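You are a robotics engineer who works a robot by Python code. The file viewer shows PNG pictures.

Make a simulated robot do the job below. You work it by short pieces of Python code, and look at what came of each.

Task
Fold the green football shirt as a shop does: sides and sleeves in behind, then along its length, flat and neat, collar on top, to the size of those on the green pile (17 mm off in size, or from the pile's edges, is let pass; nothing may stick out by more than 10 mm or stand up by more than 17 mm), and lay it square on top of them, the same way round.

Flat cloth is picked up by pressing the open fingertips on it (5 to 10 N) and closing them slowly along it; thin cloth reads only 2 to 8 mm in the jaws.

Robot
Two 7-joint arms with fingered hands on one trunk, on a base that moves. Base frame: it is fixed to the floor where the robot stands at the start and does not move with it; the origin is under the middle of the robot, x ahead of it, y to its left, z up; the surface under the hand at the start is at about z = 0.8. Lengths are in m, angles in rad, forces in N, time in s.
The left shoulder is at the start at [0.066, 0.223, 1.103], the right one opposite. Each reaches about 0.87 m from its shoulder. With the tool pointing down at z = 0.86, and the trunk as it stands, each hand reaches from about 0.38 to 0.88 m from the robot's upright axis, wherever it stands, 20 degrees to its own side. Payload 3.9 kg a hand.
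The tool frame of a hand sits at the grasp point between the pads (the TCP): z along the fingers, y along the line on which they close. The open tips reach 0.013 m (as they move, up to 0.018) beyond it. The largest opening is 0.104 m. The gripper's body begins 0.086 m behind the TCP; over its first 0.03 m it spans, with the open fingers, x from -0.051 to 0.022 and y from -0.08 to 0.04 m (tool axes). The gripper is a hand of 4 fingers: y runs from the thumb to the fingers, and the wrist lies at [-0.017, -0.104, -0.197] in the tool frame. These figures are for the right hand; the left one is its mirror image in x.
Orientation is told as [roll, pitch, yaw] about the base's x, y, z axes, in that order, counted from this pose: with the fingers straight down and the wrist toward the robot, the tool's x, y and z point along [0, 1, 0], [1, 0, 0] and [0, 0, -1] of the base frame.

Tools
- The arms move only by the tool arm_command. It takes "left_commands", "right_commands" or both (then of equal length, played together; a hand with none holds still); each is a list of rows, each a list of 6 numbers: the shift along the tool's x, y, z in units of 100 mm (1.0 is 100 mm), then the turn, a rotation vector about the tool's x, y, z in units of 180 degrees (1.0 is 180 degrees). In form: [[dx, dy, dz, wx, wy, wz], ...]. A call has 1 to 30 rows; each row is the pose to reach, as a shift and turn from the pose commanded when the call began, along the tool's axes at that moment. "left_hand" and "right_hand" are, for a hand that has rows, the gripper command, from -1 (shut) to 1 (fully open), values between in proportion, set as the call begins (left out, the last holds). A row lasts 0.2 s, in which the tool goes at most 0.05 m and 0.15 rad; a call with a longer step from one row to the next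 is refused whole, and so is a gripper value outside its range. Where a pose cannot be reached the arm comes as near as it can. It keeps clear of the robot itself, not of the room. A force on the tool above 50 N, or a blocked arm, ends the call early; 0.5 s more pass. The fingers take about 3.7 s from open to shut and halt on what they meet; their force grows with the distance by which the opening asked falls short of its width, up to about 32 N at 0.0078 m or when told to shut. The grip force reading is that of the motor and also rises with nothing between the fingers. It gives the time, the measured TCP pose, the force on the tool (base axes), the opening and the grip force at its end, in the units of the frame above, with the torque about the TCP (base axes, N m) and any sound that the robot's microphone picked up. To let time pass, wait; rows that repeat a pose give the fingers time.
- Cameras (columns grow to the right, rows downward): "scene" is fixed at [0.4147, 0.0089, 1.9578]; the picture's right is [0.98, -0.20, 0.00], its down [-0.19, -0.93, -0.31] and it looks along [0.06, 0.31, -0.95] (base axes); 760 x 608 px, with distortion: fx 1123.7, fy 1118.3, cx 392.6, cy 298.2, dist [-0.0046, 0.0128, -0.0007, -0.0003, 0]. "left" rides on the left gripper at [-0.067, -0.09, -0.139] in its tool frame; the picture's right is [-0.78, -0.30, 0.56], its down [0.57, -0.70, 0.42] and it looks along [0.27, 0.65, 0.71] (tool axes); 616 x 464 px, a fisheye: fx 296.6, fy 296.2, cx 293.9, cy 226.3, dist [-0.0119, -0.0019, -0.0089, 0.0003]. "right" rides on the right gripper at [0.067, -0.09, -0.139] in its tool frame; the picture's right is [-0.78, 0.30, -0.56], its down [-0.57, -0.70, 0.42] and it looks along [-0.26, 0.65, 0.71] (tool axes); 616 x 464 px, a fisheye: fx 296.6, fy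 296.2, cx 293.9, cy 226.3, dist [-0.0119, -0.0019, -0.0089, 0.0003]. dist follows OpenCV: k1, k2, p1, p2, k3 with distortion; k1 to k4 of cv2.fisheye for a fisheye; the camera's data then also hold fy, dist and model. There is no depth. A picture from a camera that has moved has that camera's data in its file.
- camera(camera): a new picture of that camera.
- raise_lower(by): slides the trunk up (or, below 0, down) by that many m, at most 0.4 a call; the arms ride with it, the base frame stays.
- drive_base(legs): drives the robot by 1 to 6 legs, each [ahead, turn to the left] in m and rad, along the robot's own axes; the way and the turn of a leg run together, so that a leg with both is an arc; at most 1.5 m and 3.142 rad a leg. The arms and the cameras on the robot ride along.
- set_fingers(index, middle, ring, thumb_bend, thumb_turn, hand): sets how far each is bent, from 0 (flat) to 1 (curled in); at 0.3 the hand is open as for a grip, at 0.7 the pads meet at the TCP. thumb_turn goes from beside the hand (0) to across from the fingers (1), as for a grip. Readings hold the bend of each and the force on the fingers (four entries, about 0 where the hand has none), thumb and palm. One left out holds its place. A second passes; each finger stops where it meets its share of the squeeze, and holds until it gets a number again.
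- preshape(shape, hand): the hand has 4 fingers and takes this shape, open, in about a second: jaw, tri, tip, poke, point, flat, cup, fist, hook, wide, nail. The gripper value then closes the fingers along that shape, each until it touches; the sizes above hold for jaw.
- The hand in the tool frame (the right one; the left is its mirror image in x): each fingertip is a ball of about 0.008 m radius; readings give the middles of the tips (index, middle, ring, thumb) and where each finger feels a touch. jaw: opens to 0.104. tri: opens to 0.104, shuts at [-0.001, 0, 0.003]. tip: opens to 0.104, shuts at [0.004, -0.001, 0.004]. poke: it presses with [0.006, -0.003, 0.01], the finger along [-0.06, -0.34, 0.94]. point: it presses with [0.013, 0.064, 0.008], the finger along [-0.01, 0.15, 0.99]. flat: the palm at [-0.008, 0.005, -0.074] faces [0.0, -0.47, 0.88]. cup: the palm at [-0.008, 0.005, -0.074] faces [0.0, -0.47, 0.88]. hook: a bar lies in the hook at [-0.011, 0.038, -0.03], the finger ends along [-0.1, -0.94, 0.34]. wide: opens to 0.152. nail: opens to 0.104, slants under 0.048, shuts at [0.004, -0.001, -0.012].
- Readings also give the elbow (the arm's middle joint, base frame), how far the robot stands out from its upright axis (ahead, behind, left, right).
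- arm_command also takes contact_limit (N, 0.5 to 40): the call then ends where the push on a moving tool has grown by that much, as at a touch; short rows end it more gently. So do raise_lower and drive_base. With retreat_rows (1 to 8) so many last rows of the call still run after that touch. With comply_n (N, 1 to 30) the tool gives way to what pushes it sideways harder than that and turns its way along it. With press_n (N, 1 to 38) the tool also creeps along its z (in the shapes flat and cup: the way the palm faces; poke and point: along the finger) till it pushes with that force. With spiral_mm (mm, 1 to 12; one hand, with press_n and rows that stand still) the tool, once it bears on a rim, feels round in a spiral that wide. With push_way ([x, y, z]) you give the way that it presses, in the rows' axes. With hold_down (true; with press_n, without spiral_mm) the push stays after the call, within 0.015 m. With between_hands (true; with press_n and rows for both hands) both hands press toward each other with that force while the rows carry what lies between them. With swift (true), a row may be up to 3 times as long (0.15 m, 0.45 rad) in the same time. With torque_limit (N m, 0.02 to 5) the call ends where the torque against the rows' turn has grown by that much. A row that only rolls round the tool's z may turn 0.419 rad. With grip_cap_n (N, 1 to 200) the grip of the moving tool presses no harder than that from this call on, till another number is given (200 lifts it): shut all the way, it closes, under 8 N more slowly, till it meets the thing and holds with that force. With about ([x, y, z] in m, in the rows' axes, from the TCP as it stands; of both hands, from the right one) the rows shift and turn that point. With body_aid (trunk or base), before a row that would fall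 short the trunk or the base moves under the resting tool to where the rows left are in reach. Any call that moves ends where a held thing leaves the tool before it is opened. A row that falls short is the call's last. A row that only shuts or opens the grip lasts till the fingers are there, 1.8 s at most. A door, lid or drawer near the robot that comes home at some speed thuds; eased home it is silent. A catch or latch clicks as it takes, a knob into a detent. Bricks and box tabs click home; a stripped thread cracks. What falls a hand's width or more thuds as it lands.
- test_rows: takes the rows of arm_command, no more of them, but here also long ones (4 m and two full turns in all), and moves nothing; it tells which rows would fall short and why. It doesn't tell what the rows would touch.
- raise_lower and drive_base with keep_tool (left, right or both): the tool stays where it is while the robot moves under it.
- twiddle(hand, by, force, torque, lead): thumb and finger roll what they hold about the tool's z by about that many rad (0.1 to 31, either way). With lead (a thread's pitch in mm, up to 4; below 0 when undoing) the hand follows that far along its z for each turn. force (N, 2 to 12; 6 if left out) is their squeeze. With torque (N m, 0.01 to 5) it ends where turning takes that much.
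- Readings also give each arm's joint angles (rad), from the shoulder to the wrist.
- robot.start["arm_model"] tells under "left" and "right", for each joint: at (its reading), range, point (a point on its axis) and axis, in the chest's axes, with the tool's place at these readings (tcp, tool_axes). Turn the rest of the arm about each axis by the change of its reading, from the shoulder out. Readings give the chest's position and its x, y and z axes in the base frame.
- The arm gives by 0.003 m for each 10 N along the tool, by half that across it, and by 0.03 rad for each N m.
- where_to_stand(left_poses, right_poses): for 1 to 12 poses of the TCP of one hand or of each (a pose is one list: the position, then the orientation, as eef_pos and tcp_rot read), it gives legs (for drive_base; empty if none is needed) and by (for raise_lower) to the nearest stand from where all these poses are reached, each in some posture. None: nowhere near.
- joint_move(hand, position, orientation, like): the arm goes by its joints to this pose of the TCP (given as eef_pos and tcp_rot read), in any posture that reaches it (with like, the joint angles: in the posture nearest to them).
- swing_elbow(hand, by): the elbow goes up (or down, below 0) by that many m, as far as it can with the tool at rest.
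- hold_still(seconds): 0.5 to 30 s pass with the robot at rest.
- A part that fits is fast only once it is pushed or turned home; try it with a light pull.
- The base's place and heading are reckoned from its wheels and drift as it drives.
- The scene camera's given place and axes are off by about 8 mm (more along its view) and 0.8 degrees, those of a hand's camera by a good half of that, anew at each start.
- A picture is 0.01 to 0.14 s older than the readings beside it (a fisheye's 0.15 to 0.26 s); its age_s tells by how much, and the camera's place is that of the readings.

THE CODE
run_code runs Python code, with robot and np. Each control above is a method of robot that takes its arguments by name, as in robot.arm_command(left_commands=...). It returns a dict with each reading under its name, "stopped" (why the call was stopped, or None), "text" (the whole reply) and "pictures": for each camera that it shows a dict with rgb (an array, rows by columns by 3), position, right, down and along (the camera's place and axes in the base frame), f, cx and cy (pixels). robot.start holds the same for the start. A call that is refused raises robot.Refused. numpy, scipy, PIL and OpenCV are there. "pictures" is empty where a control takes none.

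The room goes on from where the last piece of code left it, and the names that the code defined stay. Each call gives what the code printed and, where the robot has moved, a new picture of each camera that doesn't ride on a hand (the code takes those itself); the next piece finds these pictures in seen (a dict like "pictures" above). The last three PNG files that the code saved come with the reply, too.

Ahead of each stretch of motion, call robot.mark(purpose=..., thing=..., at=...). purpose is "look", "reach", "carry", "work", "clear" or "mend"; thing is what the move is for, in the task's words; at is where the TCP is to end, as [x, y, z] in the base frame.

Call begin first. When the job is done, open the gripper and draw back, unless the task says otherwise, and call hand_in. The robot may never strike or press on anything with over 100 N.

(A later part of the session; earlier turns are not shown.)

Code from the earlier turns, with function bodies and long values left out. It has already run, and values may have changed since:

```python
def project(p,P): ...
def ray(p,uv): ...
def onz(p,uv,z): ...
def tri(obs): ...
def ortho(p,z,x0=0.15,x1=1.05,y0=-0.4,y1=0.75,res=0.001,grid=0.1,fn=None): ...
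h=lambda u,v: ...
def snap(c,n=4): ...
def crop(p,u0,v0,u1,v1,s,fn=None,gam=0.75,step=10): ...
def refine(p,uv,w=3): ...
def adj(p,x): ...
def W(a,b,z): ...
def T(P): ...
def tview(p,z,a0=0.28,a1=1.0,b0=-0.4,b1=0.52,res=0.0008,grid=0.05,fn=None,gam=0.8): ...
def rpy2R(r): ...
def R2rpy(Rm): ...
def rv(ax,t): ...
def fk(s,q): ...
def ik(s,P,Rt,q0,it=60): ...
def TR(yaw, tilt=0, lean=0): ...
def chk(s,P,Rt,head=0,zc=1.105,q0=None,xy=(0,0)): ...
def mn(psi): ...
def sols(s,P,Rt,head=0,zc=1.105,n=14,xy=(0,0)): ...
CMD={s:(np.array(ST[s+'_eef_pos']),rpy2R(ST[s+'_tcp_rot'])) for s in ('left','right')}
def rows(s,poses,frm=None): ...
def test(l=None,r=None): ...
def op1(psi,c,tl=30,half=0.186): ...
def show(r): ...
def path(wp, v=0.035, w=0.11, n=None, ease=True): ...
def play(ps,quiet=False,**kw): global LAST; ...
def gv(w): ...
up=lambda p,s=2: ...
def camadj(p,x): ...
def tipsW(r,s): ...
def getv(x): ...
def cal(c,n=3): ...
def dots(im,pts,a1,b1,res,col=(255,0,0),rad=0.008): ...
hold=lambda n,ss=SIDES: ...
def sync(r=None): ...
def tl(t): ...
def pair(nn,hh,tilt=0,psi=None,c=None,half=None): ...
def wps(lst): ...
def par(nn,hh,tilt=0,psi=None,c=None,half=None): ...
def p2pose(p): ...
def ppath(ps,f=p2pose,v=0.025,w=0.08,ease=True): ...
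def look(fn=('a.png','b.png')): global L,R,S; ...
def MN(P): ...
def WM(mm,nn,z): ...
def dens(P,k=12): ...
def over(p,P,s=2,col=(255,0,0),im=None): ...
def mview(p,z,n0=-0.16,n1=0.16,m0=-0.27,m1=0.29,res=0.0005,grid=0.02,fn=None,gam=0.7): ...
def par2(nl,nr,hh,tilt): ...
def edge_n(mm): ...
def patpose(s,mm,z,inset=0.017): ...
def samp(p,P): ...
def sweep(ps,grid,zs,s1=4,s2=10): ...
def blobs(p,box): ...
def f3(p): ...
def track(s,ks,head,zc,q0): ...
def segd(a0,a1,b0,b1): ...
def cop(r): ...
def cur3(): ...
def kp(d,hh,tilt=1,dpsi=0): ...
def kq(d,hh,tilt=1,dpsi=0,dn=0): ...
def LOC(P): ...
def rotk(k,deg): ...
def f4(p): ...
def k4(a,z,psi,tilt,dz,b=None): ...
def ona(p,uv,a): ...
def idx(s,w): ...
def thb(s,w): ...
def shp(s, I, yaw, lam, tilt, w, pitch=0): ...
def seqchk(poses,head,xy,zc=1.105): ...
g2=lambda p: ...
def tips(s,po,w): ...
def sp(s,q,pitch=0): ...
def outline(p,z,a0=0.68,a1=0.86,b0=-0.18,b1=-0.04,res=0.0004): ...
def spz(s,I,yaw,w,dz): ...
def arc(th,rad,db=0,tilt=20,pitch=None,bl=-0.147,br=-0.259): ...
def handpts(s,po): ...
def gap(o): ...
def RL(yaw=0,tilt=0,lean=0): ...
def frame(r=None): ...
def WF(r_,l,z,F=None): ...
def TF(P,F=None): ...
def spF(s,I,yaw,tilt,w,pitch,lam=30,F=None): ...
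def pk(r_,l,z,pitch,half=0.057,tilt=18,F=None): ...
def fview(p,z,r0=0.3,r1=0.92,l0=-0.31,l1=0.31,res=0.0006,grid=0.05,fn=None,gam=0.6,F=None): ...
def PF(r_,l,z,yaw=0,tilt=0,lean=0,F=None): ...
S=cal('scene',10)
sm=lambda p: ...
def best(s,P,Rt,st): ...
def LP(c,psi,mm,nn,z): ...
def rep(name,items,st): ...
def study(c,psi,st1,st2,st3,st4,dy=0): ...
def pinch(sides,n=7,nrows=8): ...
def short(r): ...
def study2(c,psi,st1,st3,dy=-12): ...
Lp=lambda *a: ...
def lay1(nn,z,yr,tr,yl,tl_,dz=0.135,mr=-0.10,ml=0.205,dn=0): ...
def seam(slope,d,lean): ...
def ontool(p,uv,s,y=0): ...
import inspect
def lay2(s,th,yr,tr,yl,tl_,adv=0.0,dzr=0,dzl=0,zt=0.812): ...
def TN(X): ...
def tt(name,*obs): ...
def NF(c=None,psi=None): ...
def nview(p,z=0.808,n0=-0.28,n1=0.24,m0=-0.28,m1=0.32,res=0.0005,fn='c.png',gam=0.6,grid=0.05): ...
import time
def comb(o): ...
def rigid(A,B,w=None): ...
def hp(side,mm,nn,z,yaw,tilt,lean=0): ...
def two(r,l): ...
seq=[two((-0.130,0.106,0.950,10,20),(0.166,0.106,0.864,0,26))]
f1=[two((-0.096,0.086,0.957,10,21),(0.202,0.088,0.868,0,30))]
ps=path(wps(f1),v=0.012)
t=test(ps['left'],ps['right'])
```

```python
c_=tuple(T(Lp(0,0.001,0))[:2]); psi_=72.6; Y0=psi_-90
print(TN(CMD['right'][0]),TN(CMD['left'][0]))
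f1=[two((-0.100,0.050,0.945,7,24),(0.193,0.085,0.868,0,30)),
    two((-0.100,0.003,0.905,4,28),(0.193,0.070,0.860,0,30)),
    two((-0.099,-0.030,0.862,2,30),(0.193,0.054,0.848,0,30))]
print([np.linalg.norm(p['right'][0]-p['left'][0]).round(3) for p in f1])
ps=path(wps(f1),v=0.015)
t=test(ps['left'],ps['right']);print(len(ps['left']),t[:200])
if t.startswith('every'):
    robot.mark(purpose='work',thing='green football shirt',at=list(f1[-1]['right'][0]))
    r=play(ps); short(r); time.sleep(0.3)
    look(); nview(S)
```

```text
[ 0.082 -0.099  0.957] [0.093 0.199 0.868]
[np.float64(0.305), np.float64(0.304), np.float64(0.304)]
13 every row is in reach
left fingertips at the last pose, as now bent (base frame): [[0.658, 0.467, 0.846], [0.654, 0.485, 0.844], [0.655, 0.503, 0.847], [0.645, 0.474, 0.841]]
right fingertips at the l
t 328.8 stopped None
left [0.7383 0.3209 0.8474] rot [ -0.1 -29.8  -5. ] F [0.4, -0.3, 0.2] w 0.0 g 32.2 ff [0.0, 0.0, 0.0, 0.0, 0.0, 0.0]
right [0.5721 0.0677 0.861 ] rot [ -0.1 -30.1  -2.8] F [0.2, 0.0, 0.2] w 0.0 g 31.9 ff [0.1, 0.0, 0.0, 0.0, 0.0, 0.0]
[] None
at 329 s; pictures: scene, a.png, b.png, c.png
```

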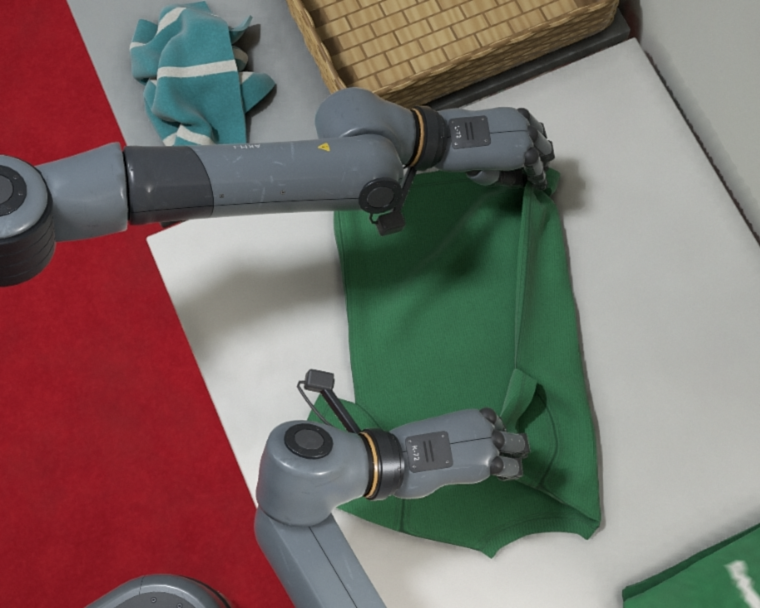

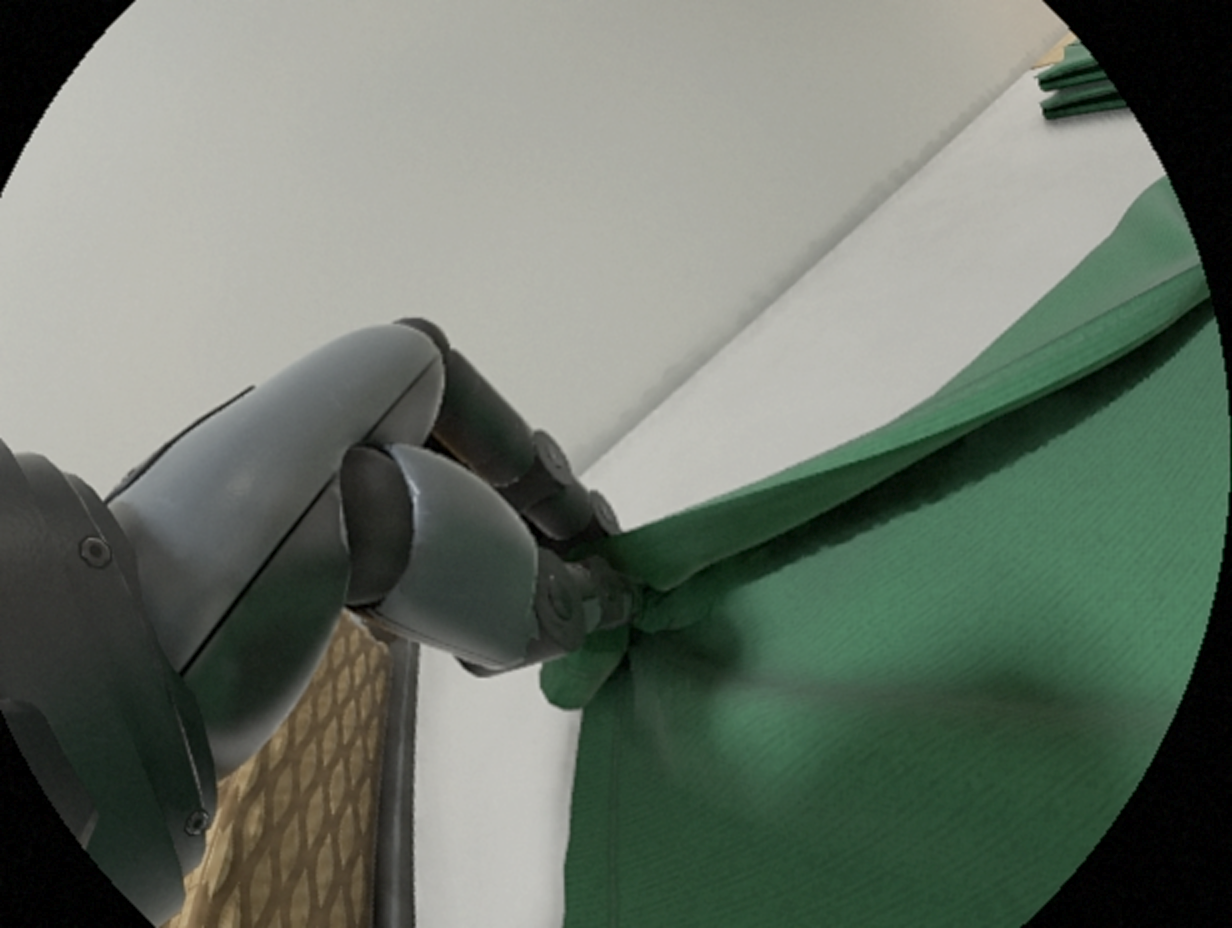

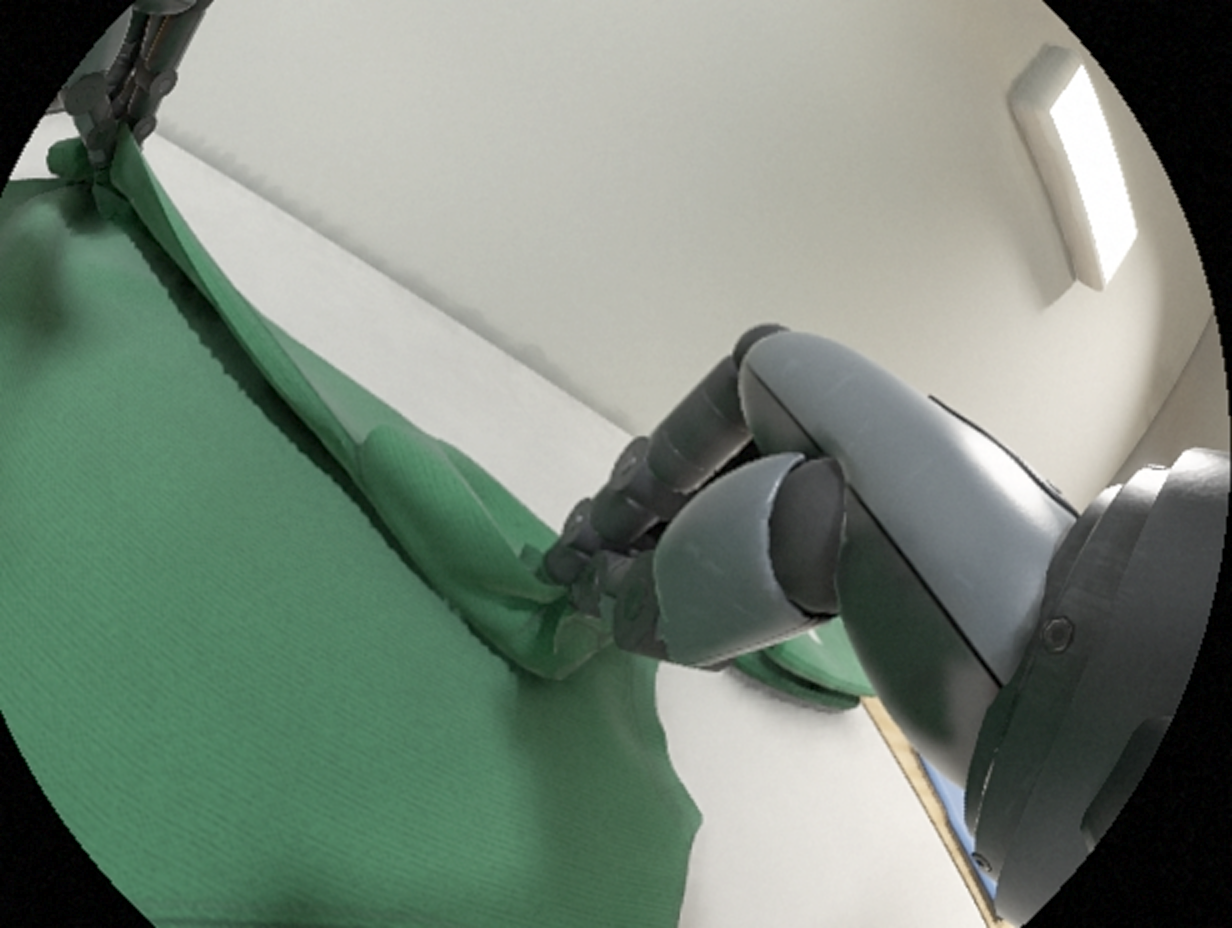

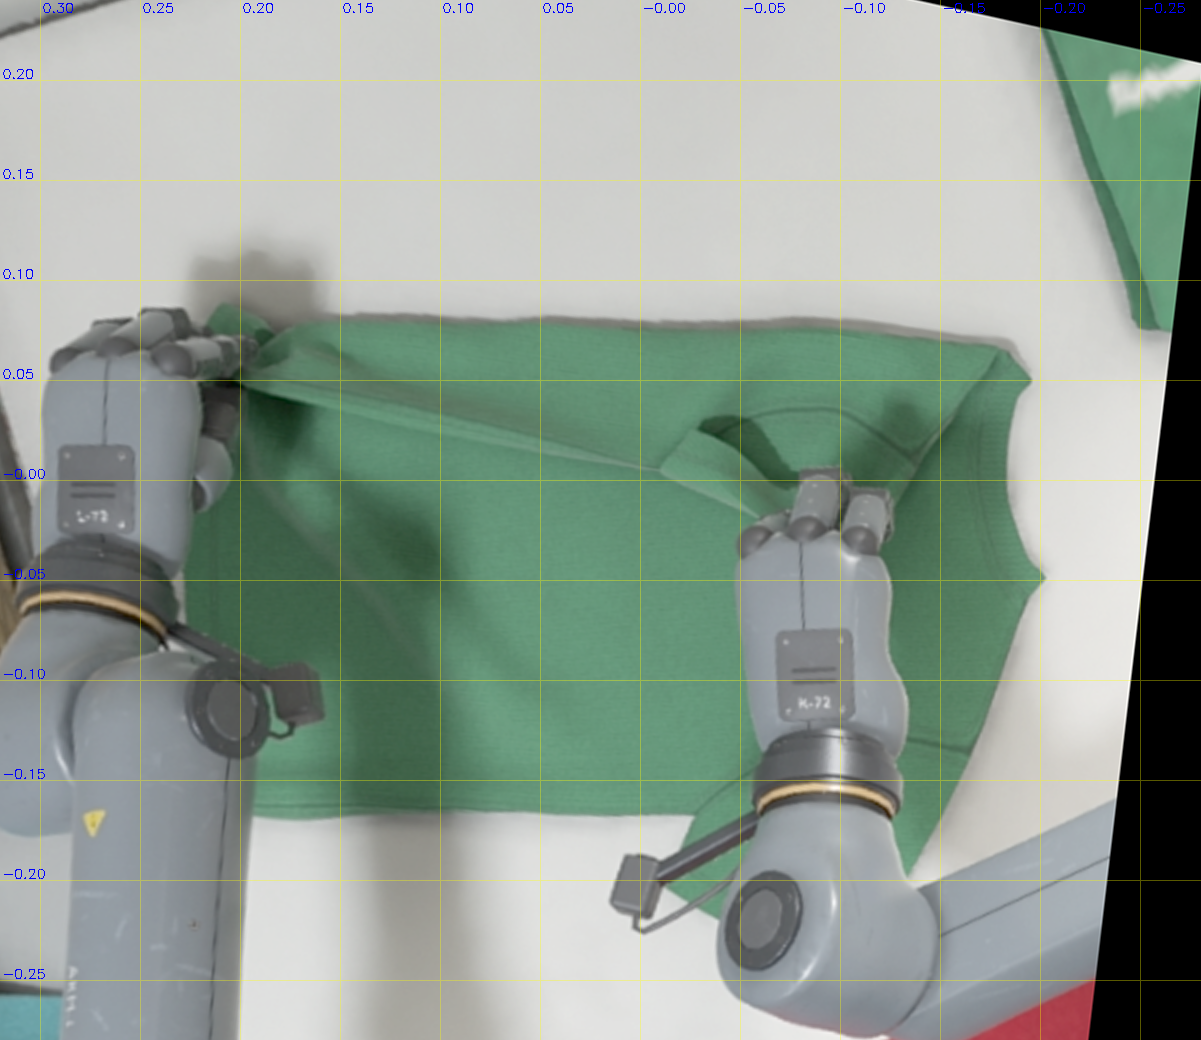

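```python
f1=[two((-0.100,0.025,0.915,4,28),(0.193,0.070,0.860,0,30)),
    two((-0.100,0.085,0.930,4,26),(0.193,0.086,0.862,0,30)),
    two((-0.100,0.088,0.895,4,28),(0.193,0.086,0.852,0,30)),
    two((-0.100,0.050,0.868,2,32),(0.193,0.076,0.846,0,32)),
    two((-0.099,-0.010,0.850,0,35),(0.193,0.064,0.842,0,34))]
print([np.linalg.norm(p['right'][0]-p['left'][0]).round(3) for p in f1])
ps=path(wps(f1),v=0.018)
t=test(ps['left'],ps['right']);print(len(ps['left']),t[:200])
if t.startswith('every'):
    robot.mark(purpose='work',thing='green football shirt',at=list(f1[-1]['right'][0]))
    r=play(ps); short(r); time.sleep(0.3)
    look(); nview(S)
```

```text
[np.float64(0.301), np.float64(0.301), np.float64(0.296), np.float64(0.295), np.float64(0.301)]
20 every row is in reach
left fingertips at the last pose, as now bent (base frame): [[0.668, 0.466, 0.841], [0.664, 0.484, 0.838], [0.665, 0.502, 0.841], [0.656, 0.473, 0.834]]
right fingertips at the l
t 333.2 stopped None
left [0.748  0.3182 0.8416] rot [ -0.2 -33.5  -5. ] F [0.6, -0.6, 0.0] w 0.0 g 32.4 ff [0.0, 0.0, 0.0, 0.0, 0.1, 0.0]
right [0.5904 0.0619 0.8491] rot [ -0.3 -34.8  -4.4] F [0.2, 0.0, 0.3] w 0.0 g 31.8 ff [0.0, 0.0, 0.1, 0.1, 0.0, 0.0]
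[] None
at 333 s; pictures: scene, a.png, b.png, c.png
```

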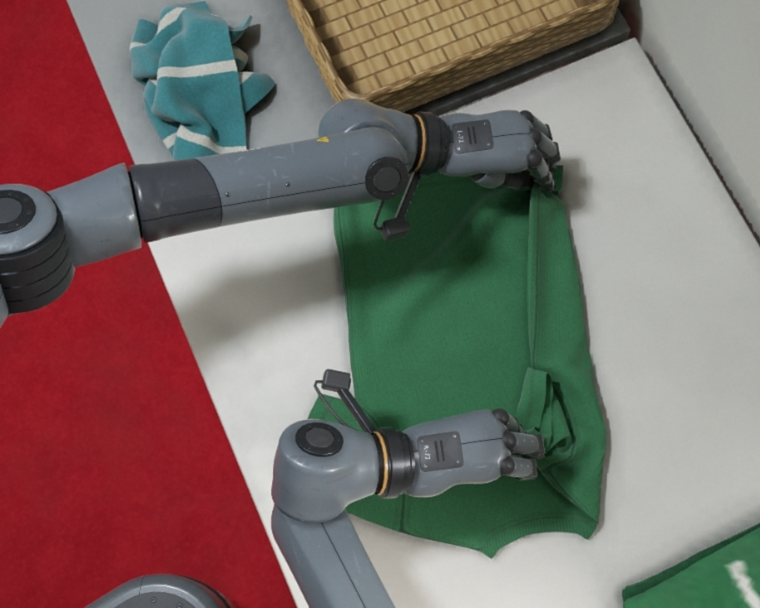

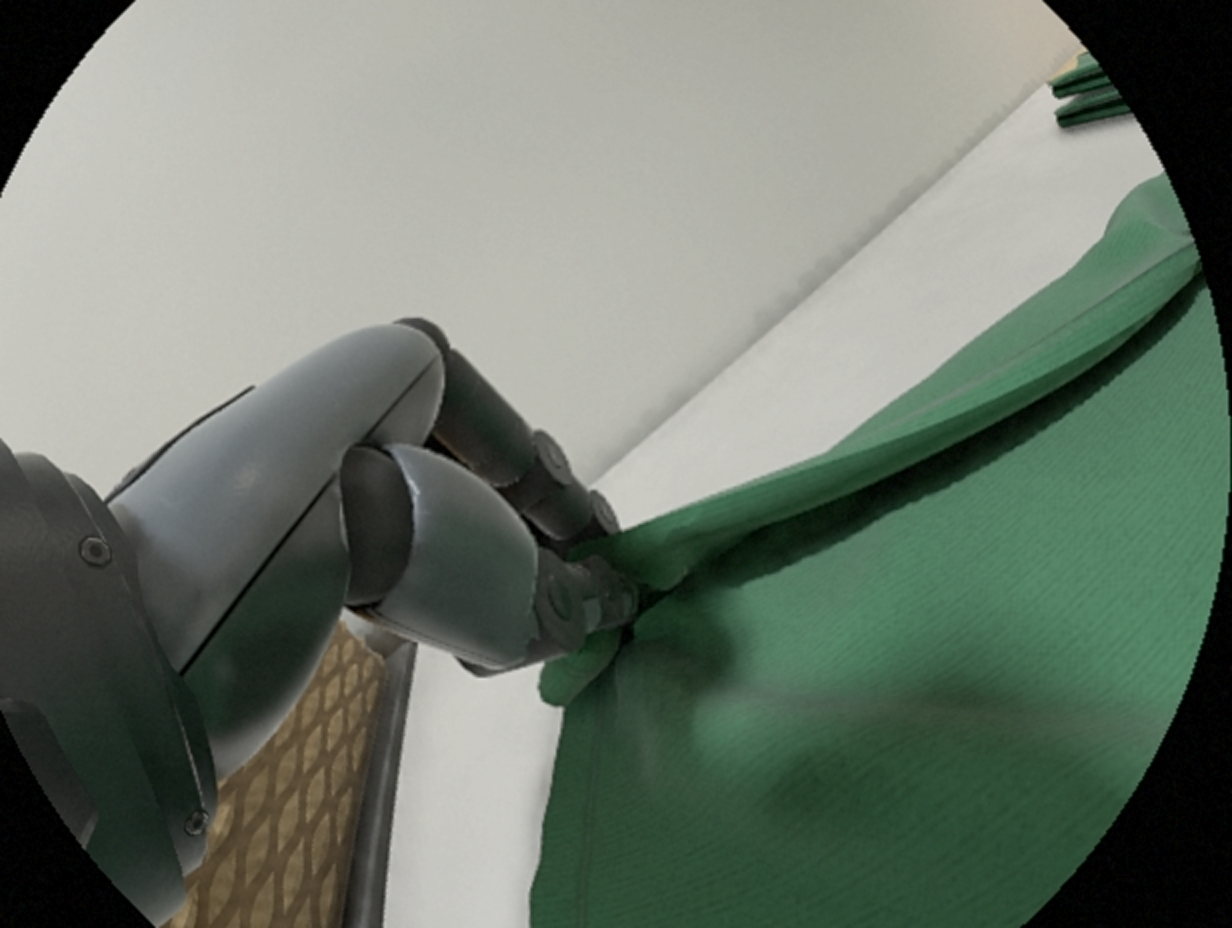

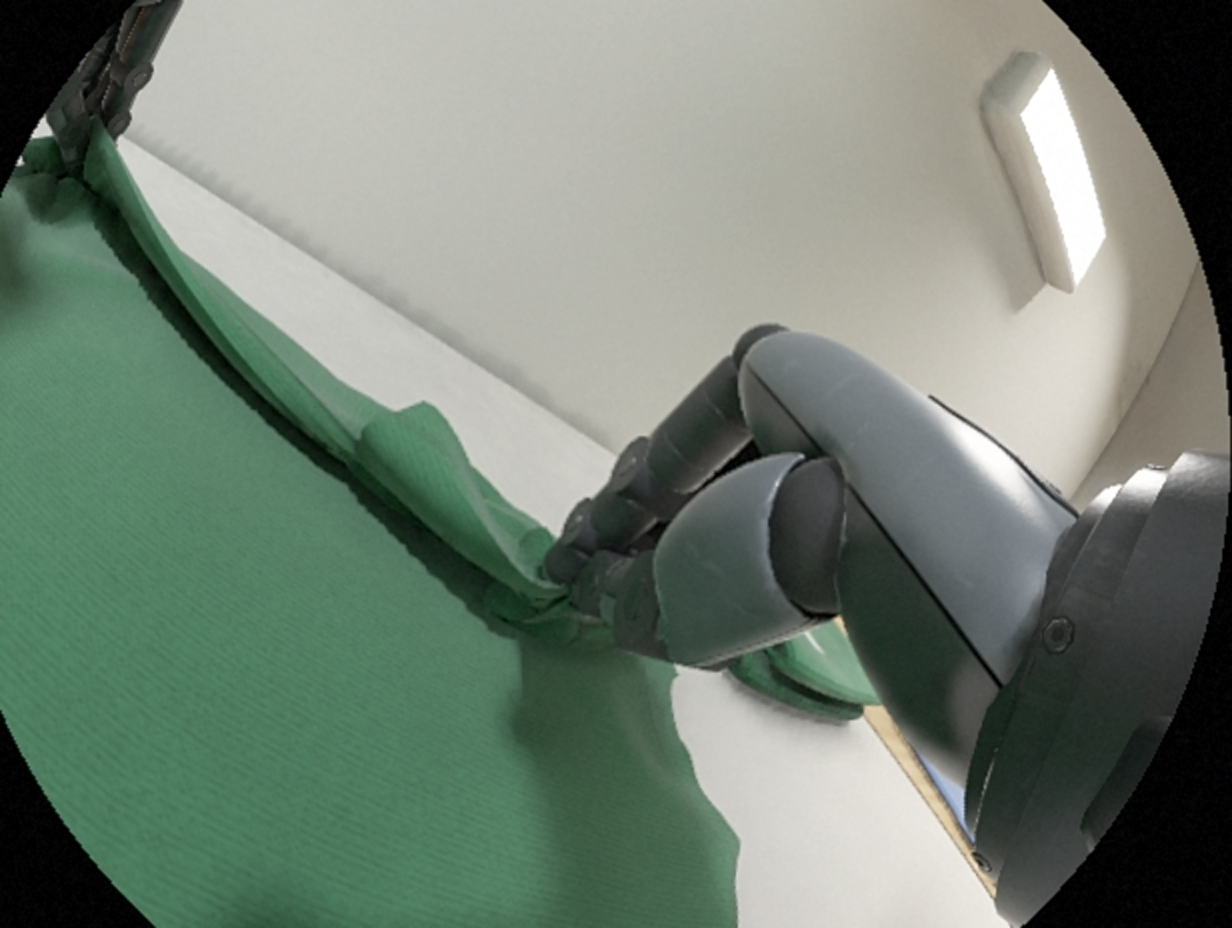

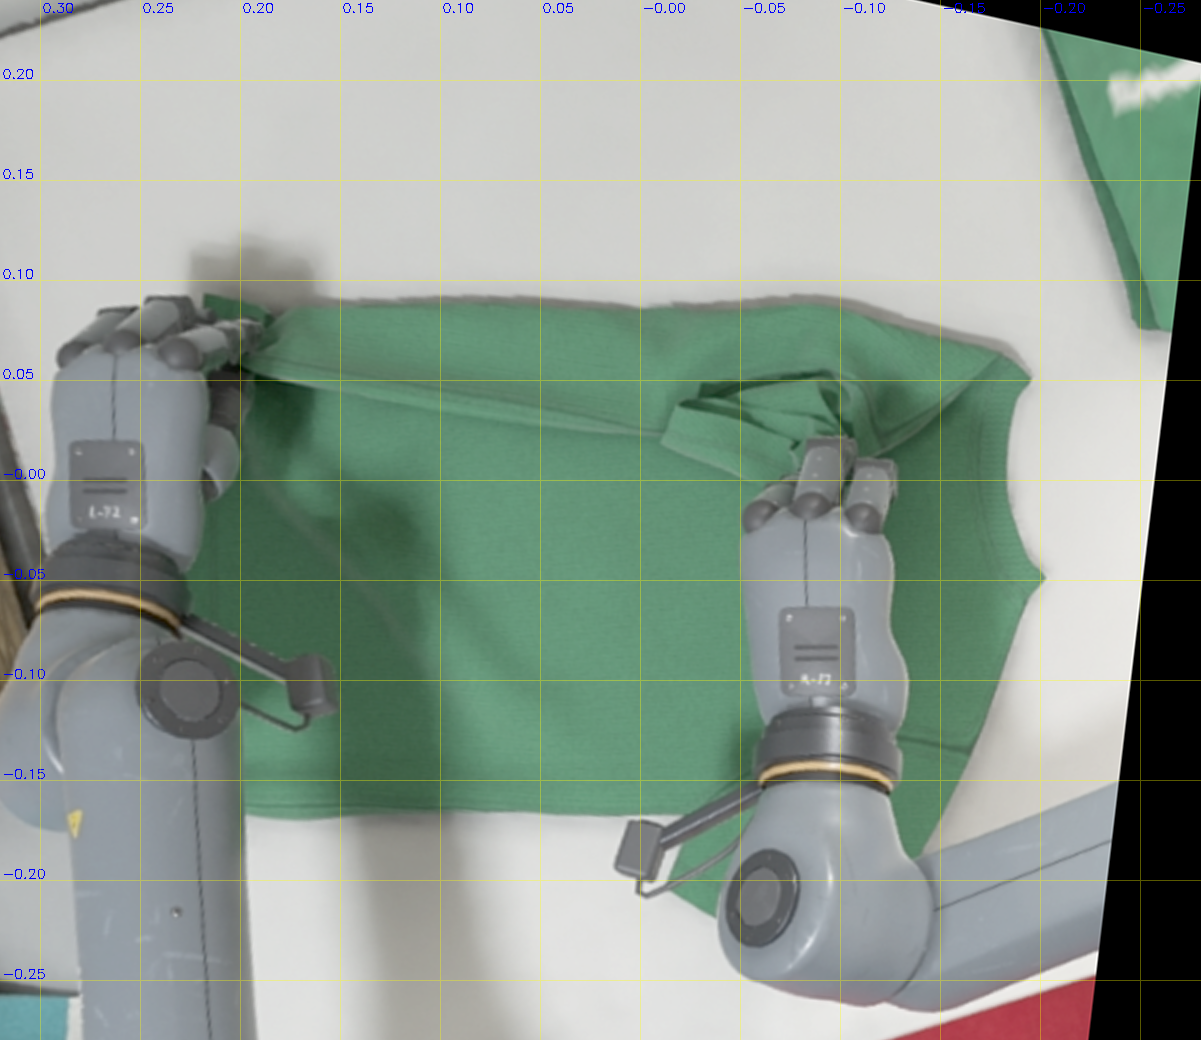

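```python
f1=[two((-0.101,0.035,0.900,2,30),(0.193,0.074,0.852,0,32)),
    two((-0.105,0.095,0.935,4,24),(0.193,0.088,0.860,0,30)),
    two((-0.108,0.130,0.922,4,20),(0.191,0.090,0.860,0,30))]
print([np.linalg.norm(p['right'][0]-p['left'][0]).round(3) for p in f1])
ps=path(wps(f1),v=0.018)
t=test(ps['left'],ps['right']);print(len(ps['left']),t[:200])
if t.startswith('every'):
    robot.mark(purpose='work',thing='green football shirt',at=list(f1[-1]['right'][0]))
    r=play(ps); short(r); time.sleep(0.3)
    look(); nview(S)
```

```text
[np.float64(0.3), np.float64(0.307), np.float64(0.308)]
13 every row is in reach
left fingertips at the last pose, as now bent (base frame): [[0.693, 0.461, 0.858], [0.689, 0.48, 0.856], [0.69, 0.498, 0.859], [0.681, 0.469, 0.853]]
right fingertips at the las
t 336.4 stopped None
left [0.7722 0.309  0.86  ] rot [  0.4 -29.9  -5.3] F [0.3, -0.5, 0.1] w 0.0 g 31.9 ff [0.0, 0.0, 0.0, 0.1, 0.1, 0.0]
right [0.722  0.0109 0.9216] rot [ -0.2 -20.4  -0.8] F [0.1, 0.3, -0.1] w 0.0 g 31.6 ff [0.0, 0.0, 0.0, 0.1, 0.0, 0.0]
[] None
at 337 s; pictures: scene, a.png, b.png, c.png
```

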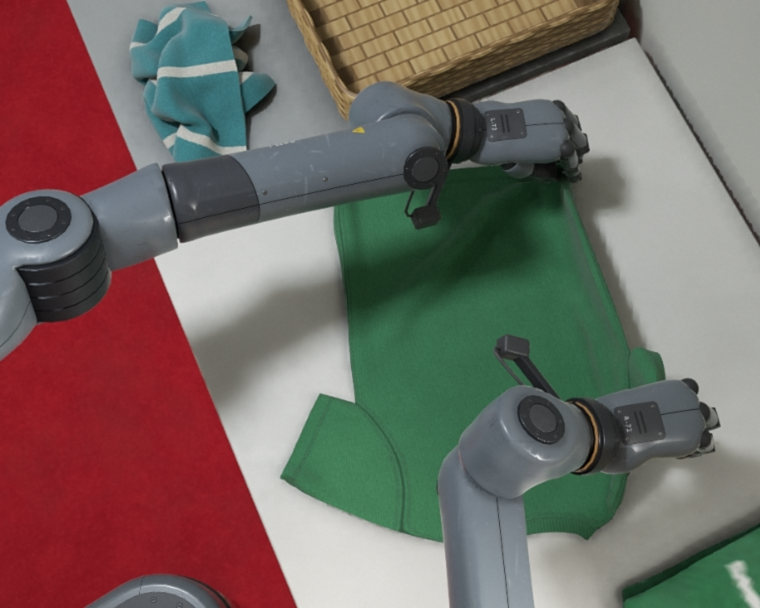

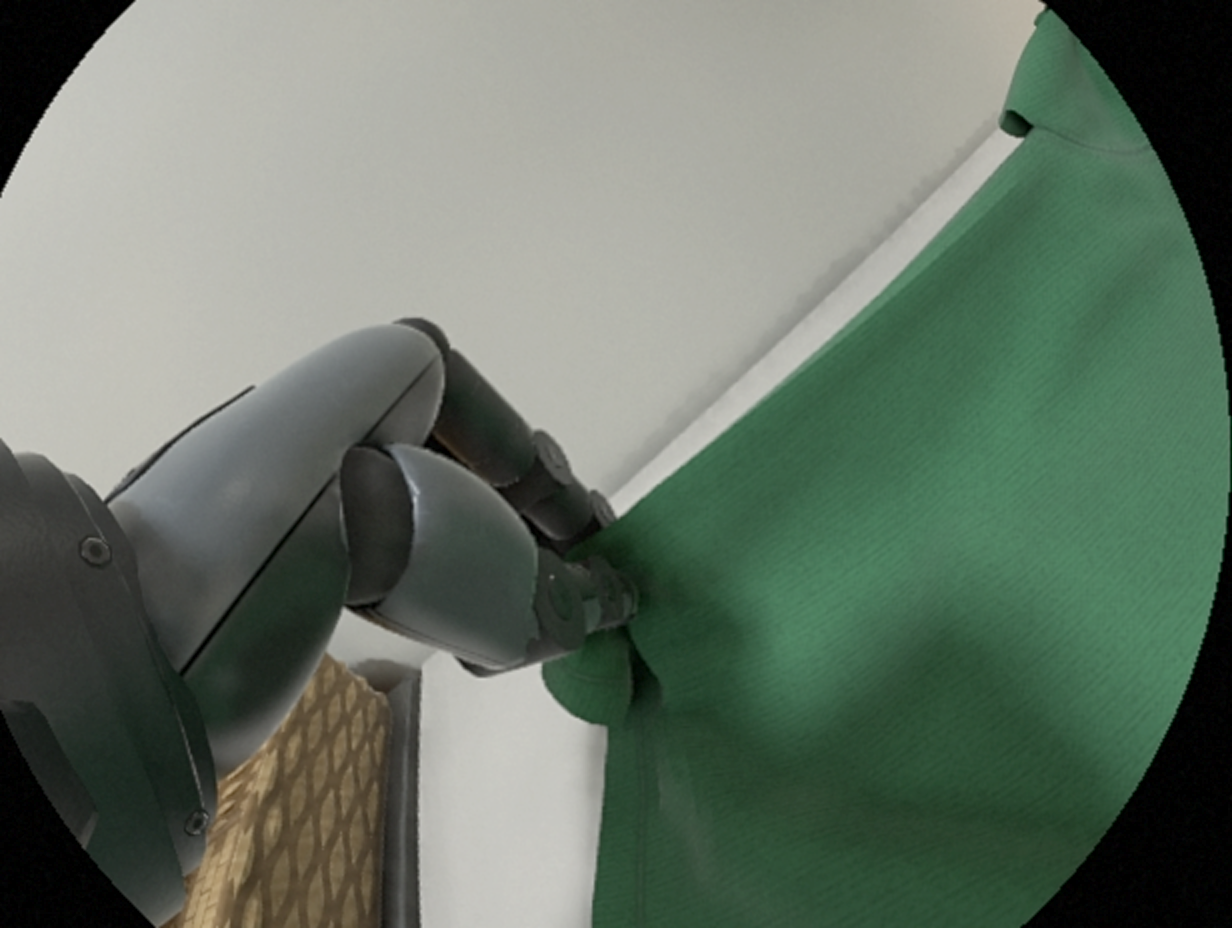

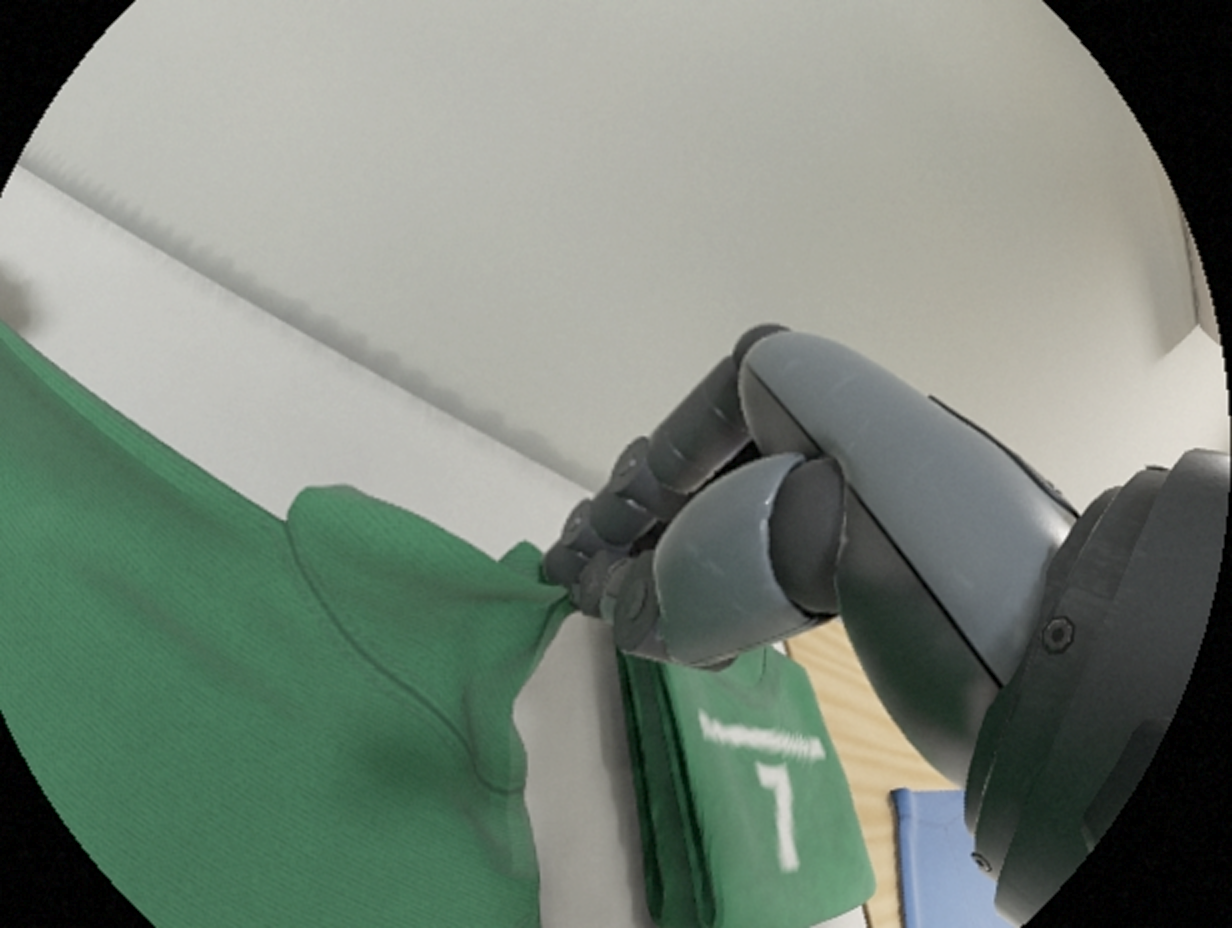

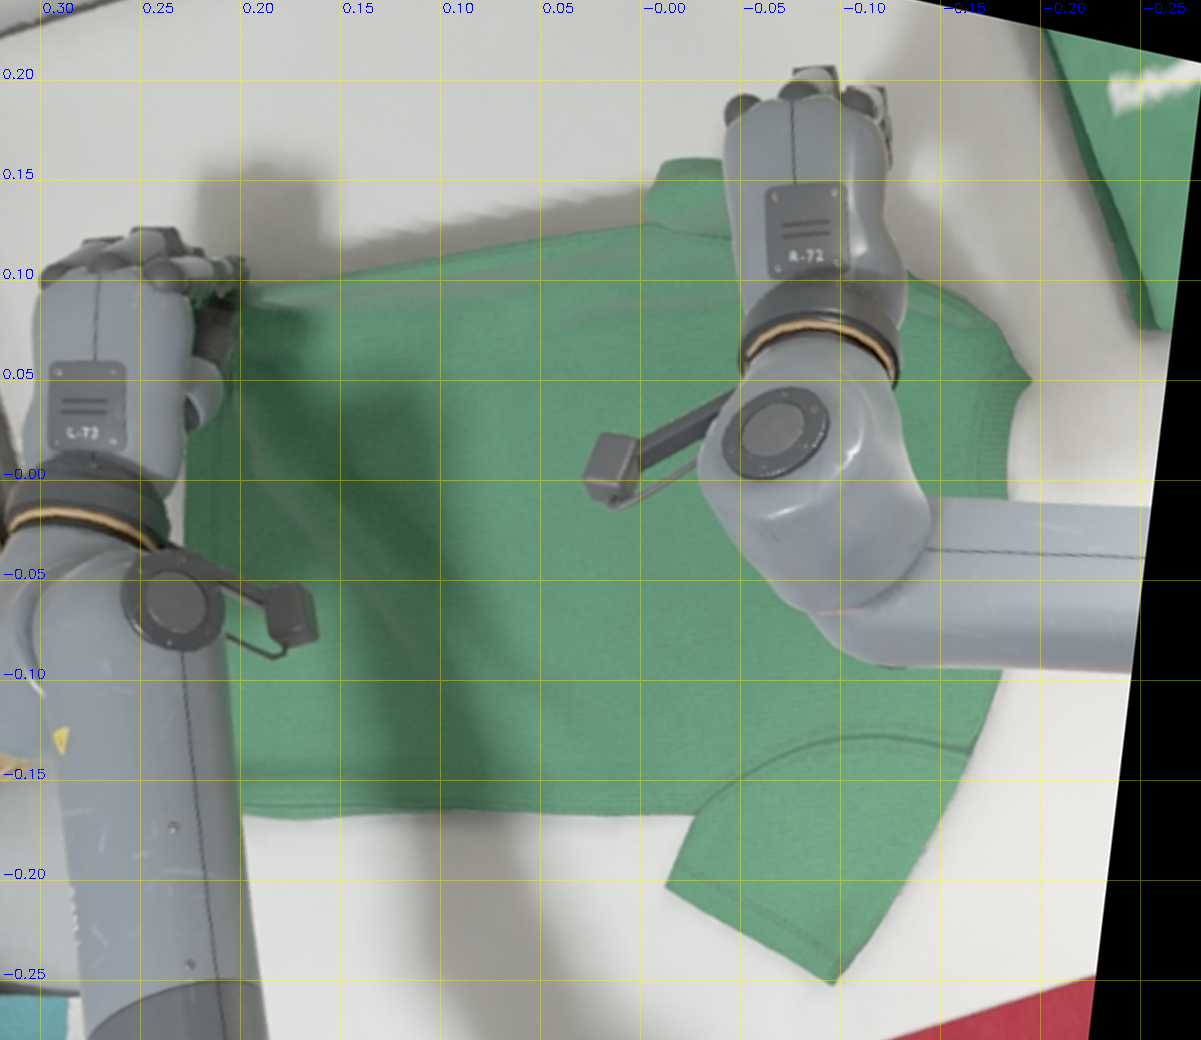

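```python
f1=[two((-0.110,0.125,0.905,4,22),(0.191,0.090,0.858,0,30)),
    two((-0.110,0.080,0.908,4,26),(0.191,0.084,0.856,0,31)),
    two((-0.108,0.040,0.893,2,30),(0.191,0.076,0.852,0,32)),
    two((-0.104,0.005,0.865,0,33),(0.192,0.068,0.846,0,33)),
    two((-0.100,-0.022,0.848,0,35),(0.193,0.060,0.841,0,34))]
print([np.linalg.norm(p['right'][0]-p['left'][0]).round(3) for p in f1])
ps=path(wps(f1),v=0.016)
t=test(ps['left'],ps['right']);print(len(ps['left']),t[:200])
if t.startswith('every'):
    robot.mark(purpose='work',thing='green football shirt',at=list(f1[-1]['right'][0]))
    r=play(ps); short(r); time.sleep(0.3)
    look(); nview(S)
```

```text
[np.float64(0.307), np.float64(0.305), np.float64(0.304), np.float64(0.303), np.float64(0.304)]
15 every row is in reach
left fingertips at the last pose, as now bent (base frame): [[0.664, 0.466, 0.84], [0.66, 0.485, 0.837], [0.661, 0.503, 0.84], [0.652, 0.473, 0.833]]
right fingertips at the last
t 340.0 stopped None
left [0.744  0.3194 0.8407] rot [ -0.1 -33.6  -4.9] F [0.3, -0.7, 0.1] w 0.0 g 31.7 ff [0.0, 0.0, 0.0, 0.0, 0.1, 0.0]
right [0.5786 0.0641 0.8469] rot [ -0.4 -34.9  -4.6] F [0.2, 0.2, 0.2] w 0.0 g 31.8 ff [0.1, 0.0, 0.0, 0.0, 0.0, 0.0]
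[] None
at 340 s; pictures: scene, a.png, b.png, c.png
```

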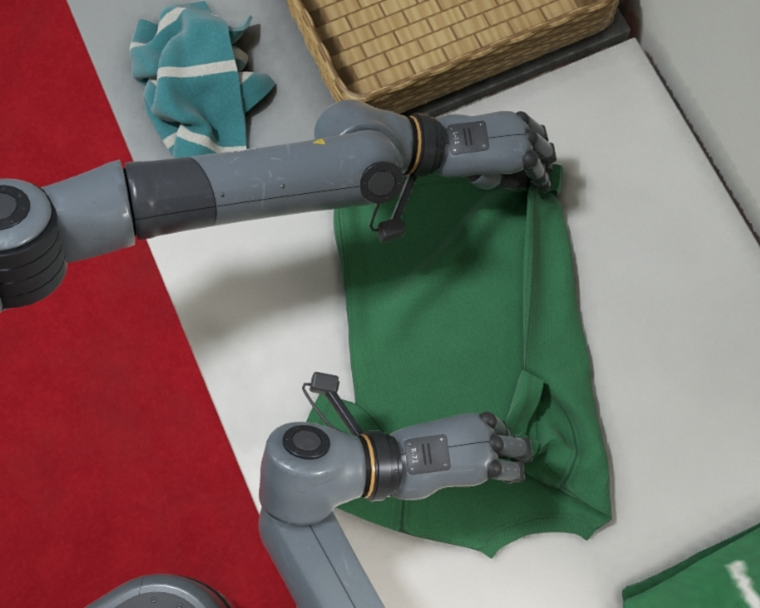

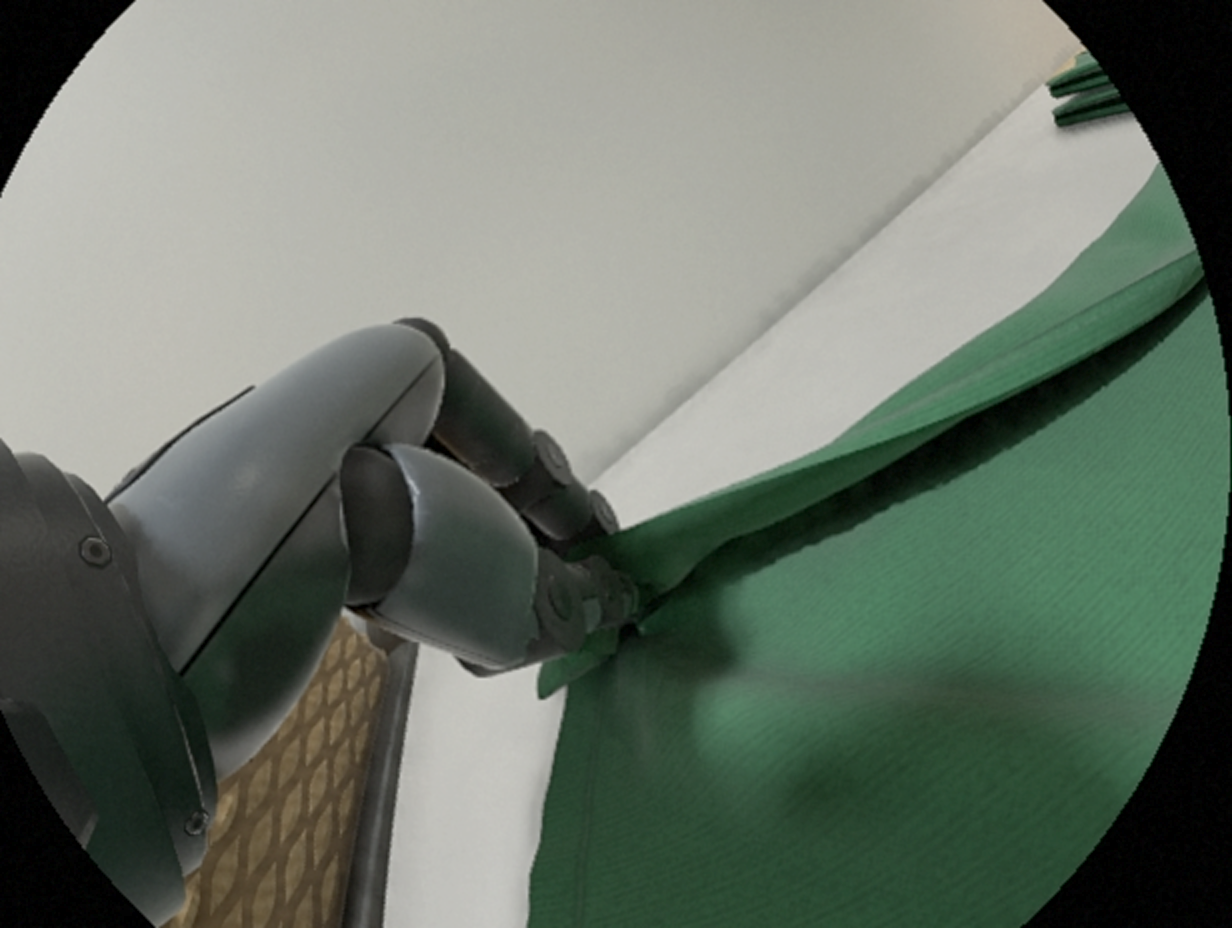

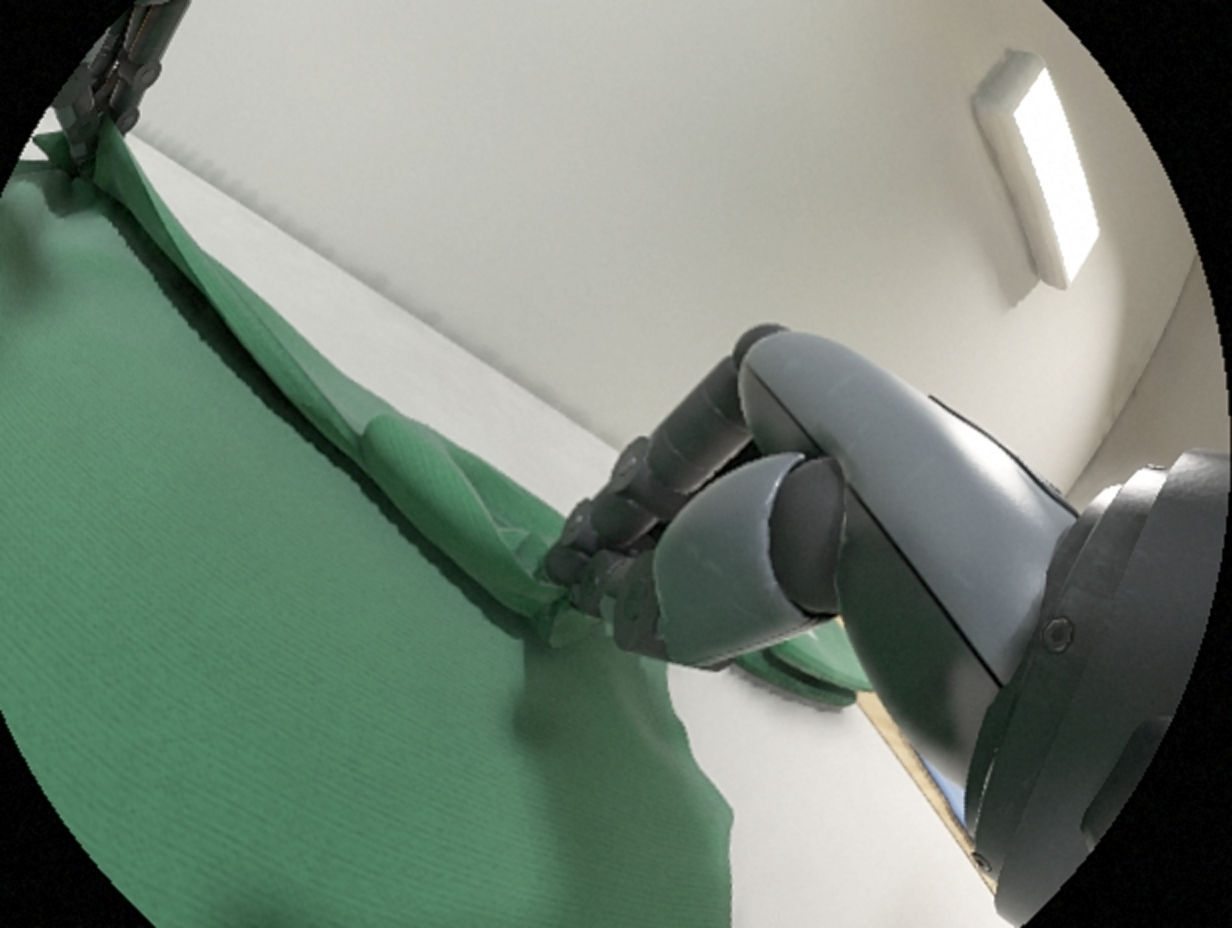

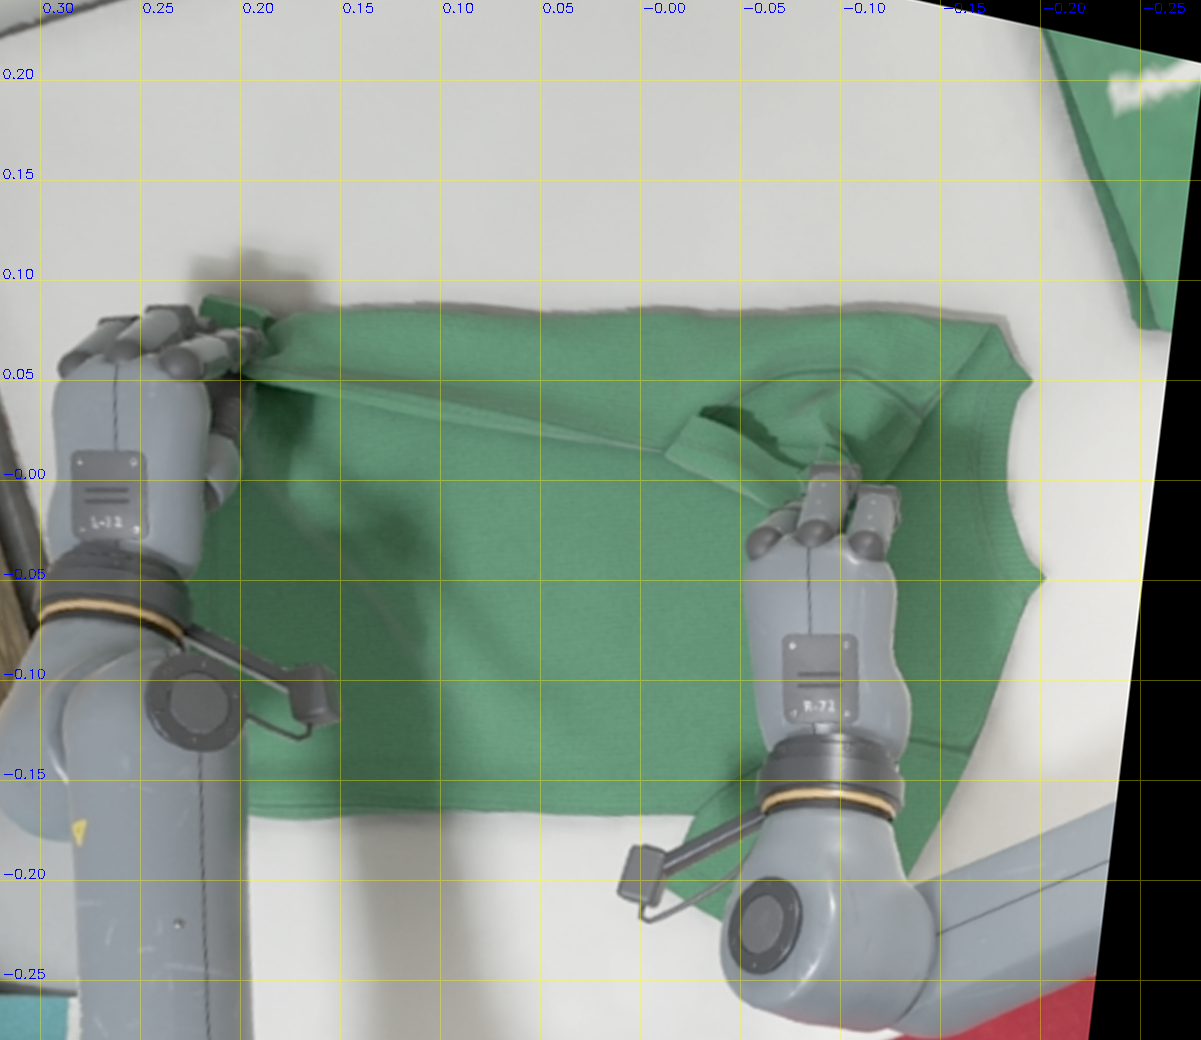

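```python
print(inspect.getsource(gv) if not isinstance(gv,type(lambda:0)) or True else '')
f1=[two((-0.098,-0.042,0.837,0,38),(0.194,0.045,0.835,0,38))]
ps=path(wps(f1),v=0.008)
t=test(ps['left'],ps['right']);print(len(ps['left']),t[:200])
if t.startswith('every'):
    robot.mark(purpose='work',thing='green football shirt',at=list(f1[-1]['right'][0]))
    r=play(ps); short(r)
    look(); nview(S,n0=-0.15,n1=0.15,res=0.0005)
```

```text
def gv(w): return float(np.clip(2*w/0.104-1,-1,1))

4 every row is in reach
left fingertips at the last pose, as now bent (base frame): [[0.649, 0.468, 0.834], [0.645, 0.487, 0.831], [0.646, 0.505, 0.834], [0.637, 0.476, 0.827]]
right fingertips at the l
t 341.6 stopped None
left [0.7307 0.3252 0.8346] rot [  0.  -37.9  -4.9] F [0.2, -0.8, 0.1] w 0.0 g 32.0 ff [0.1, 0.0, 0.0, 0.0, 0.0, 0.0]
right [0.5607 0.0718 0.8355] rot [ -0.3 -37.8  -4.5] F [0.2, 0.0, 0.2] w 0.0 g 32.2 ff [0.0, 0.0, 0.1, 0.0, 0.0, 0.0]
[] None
at 342 s; pictures: scene, a.png, b.png, c.png
```

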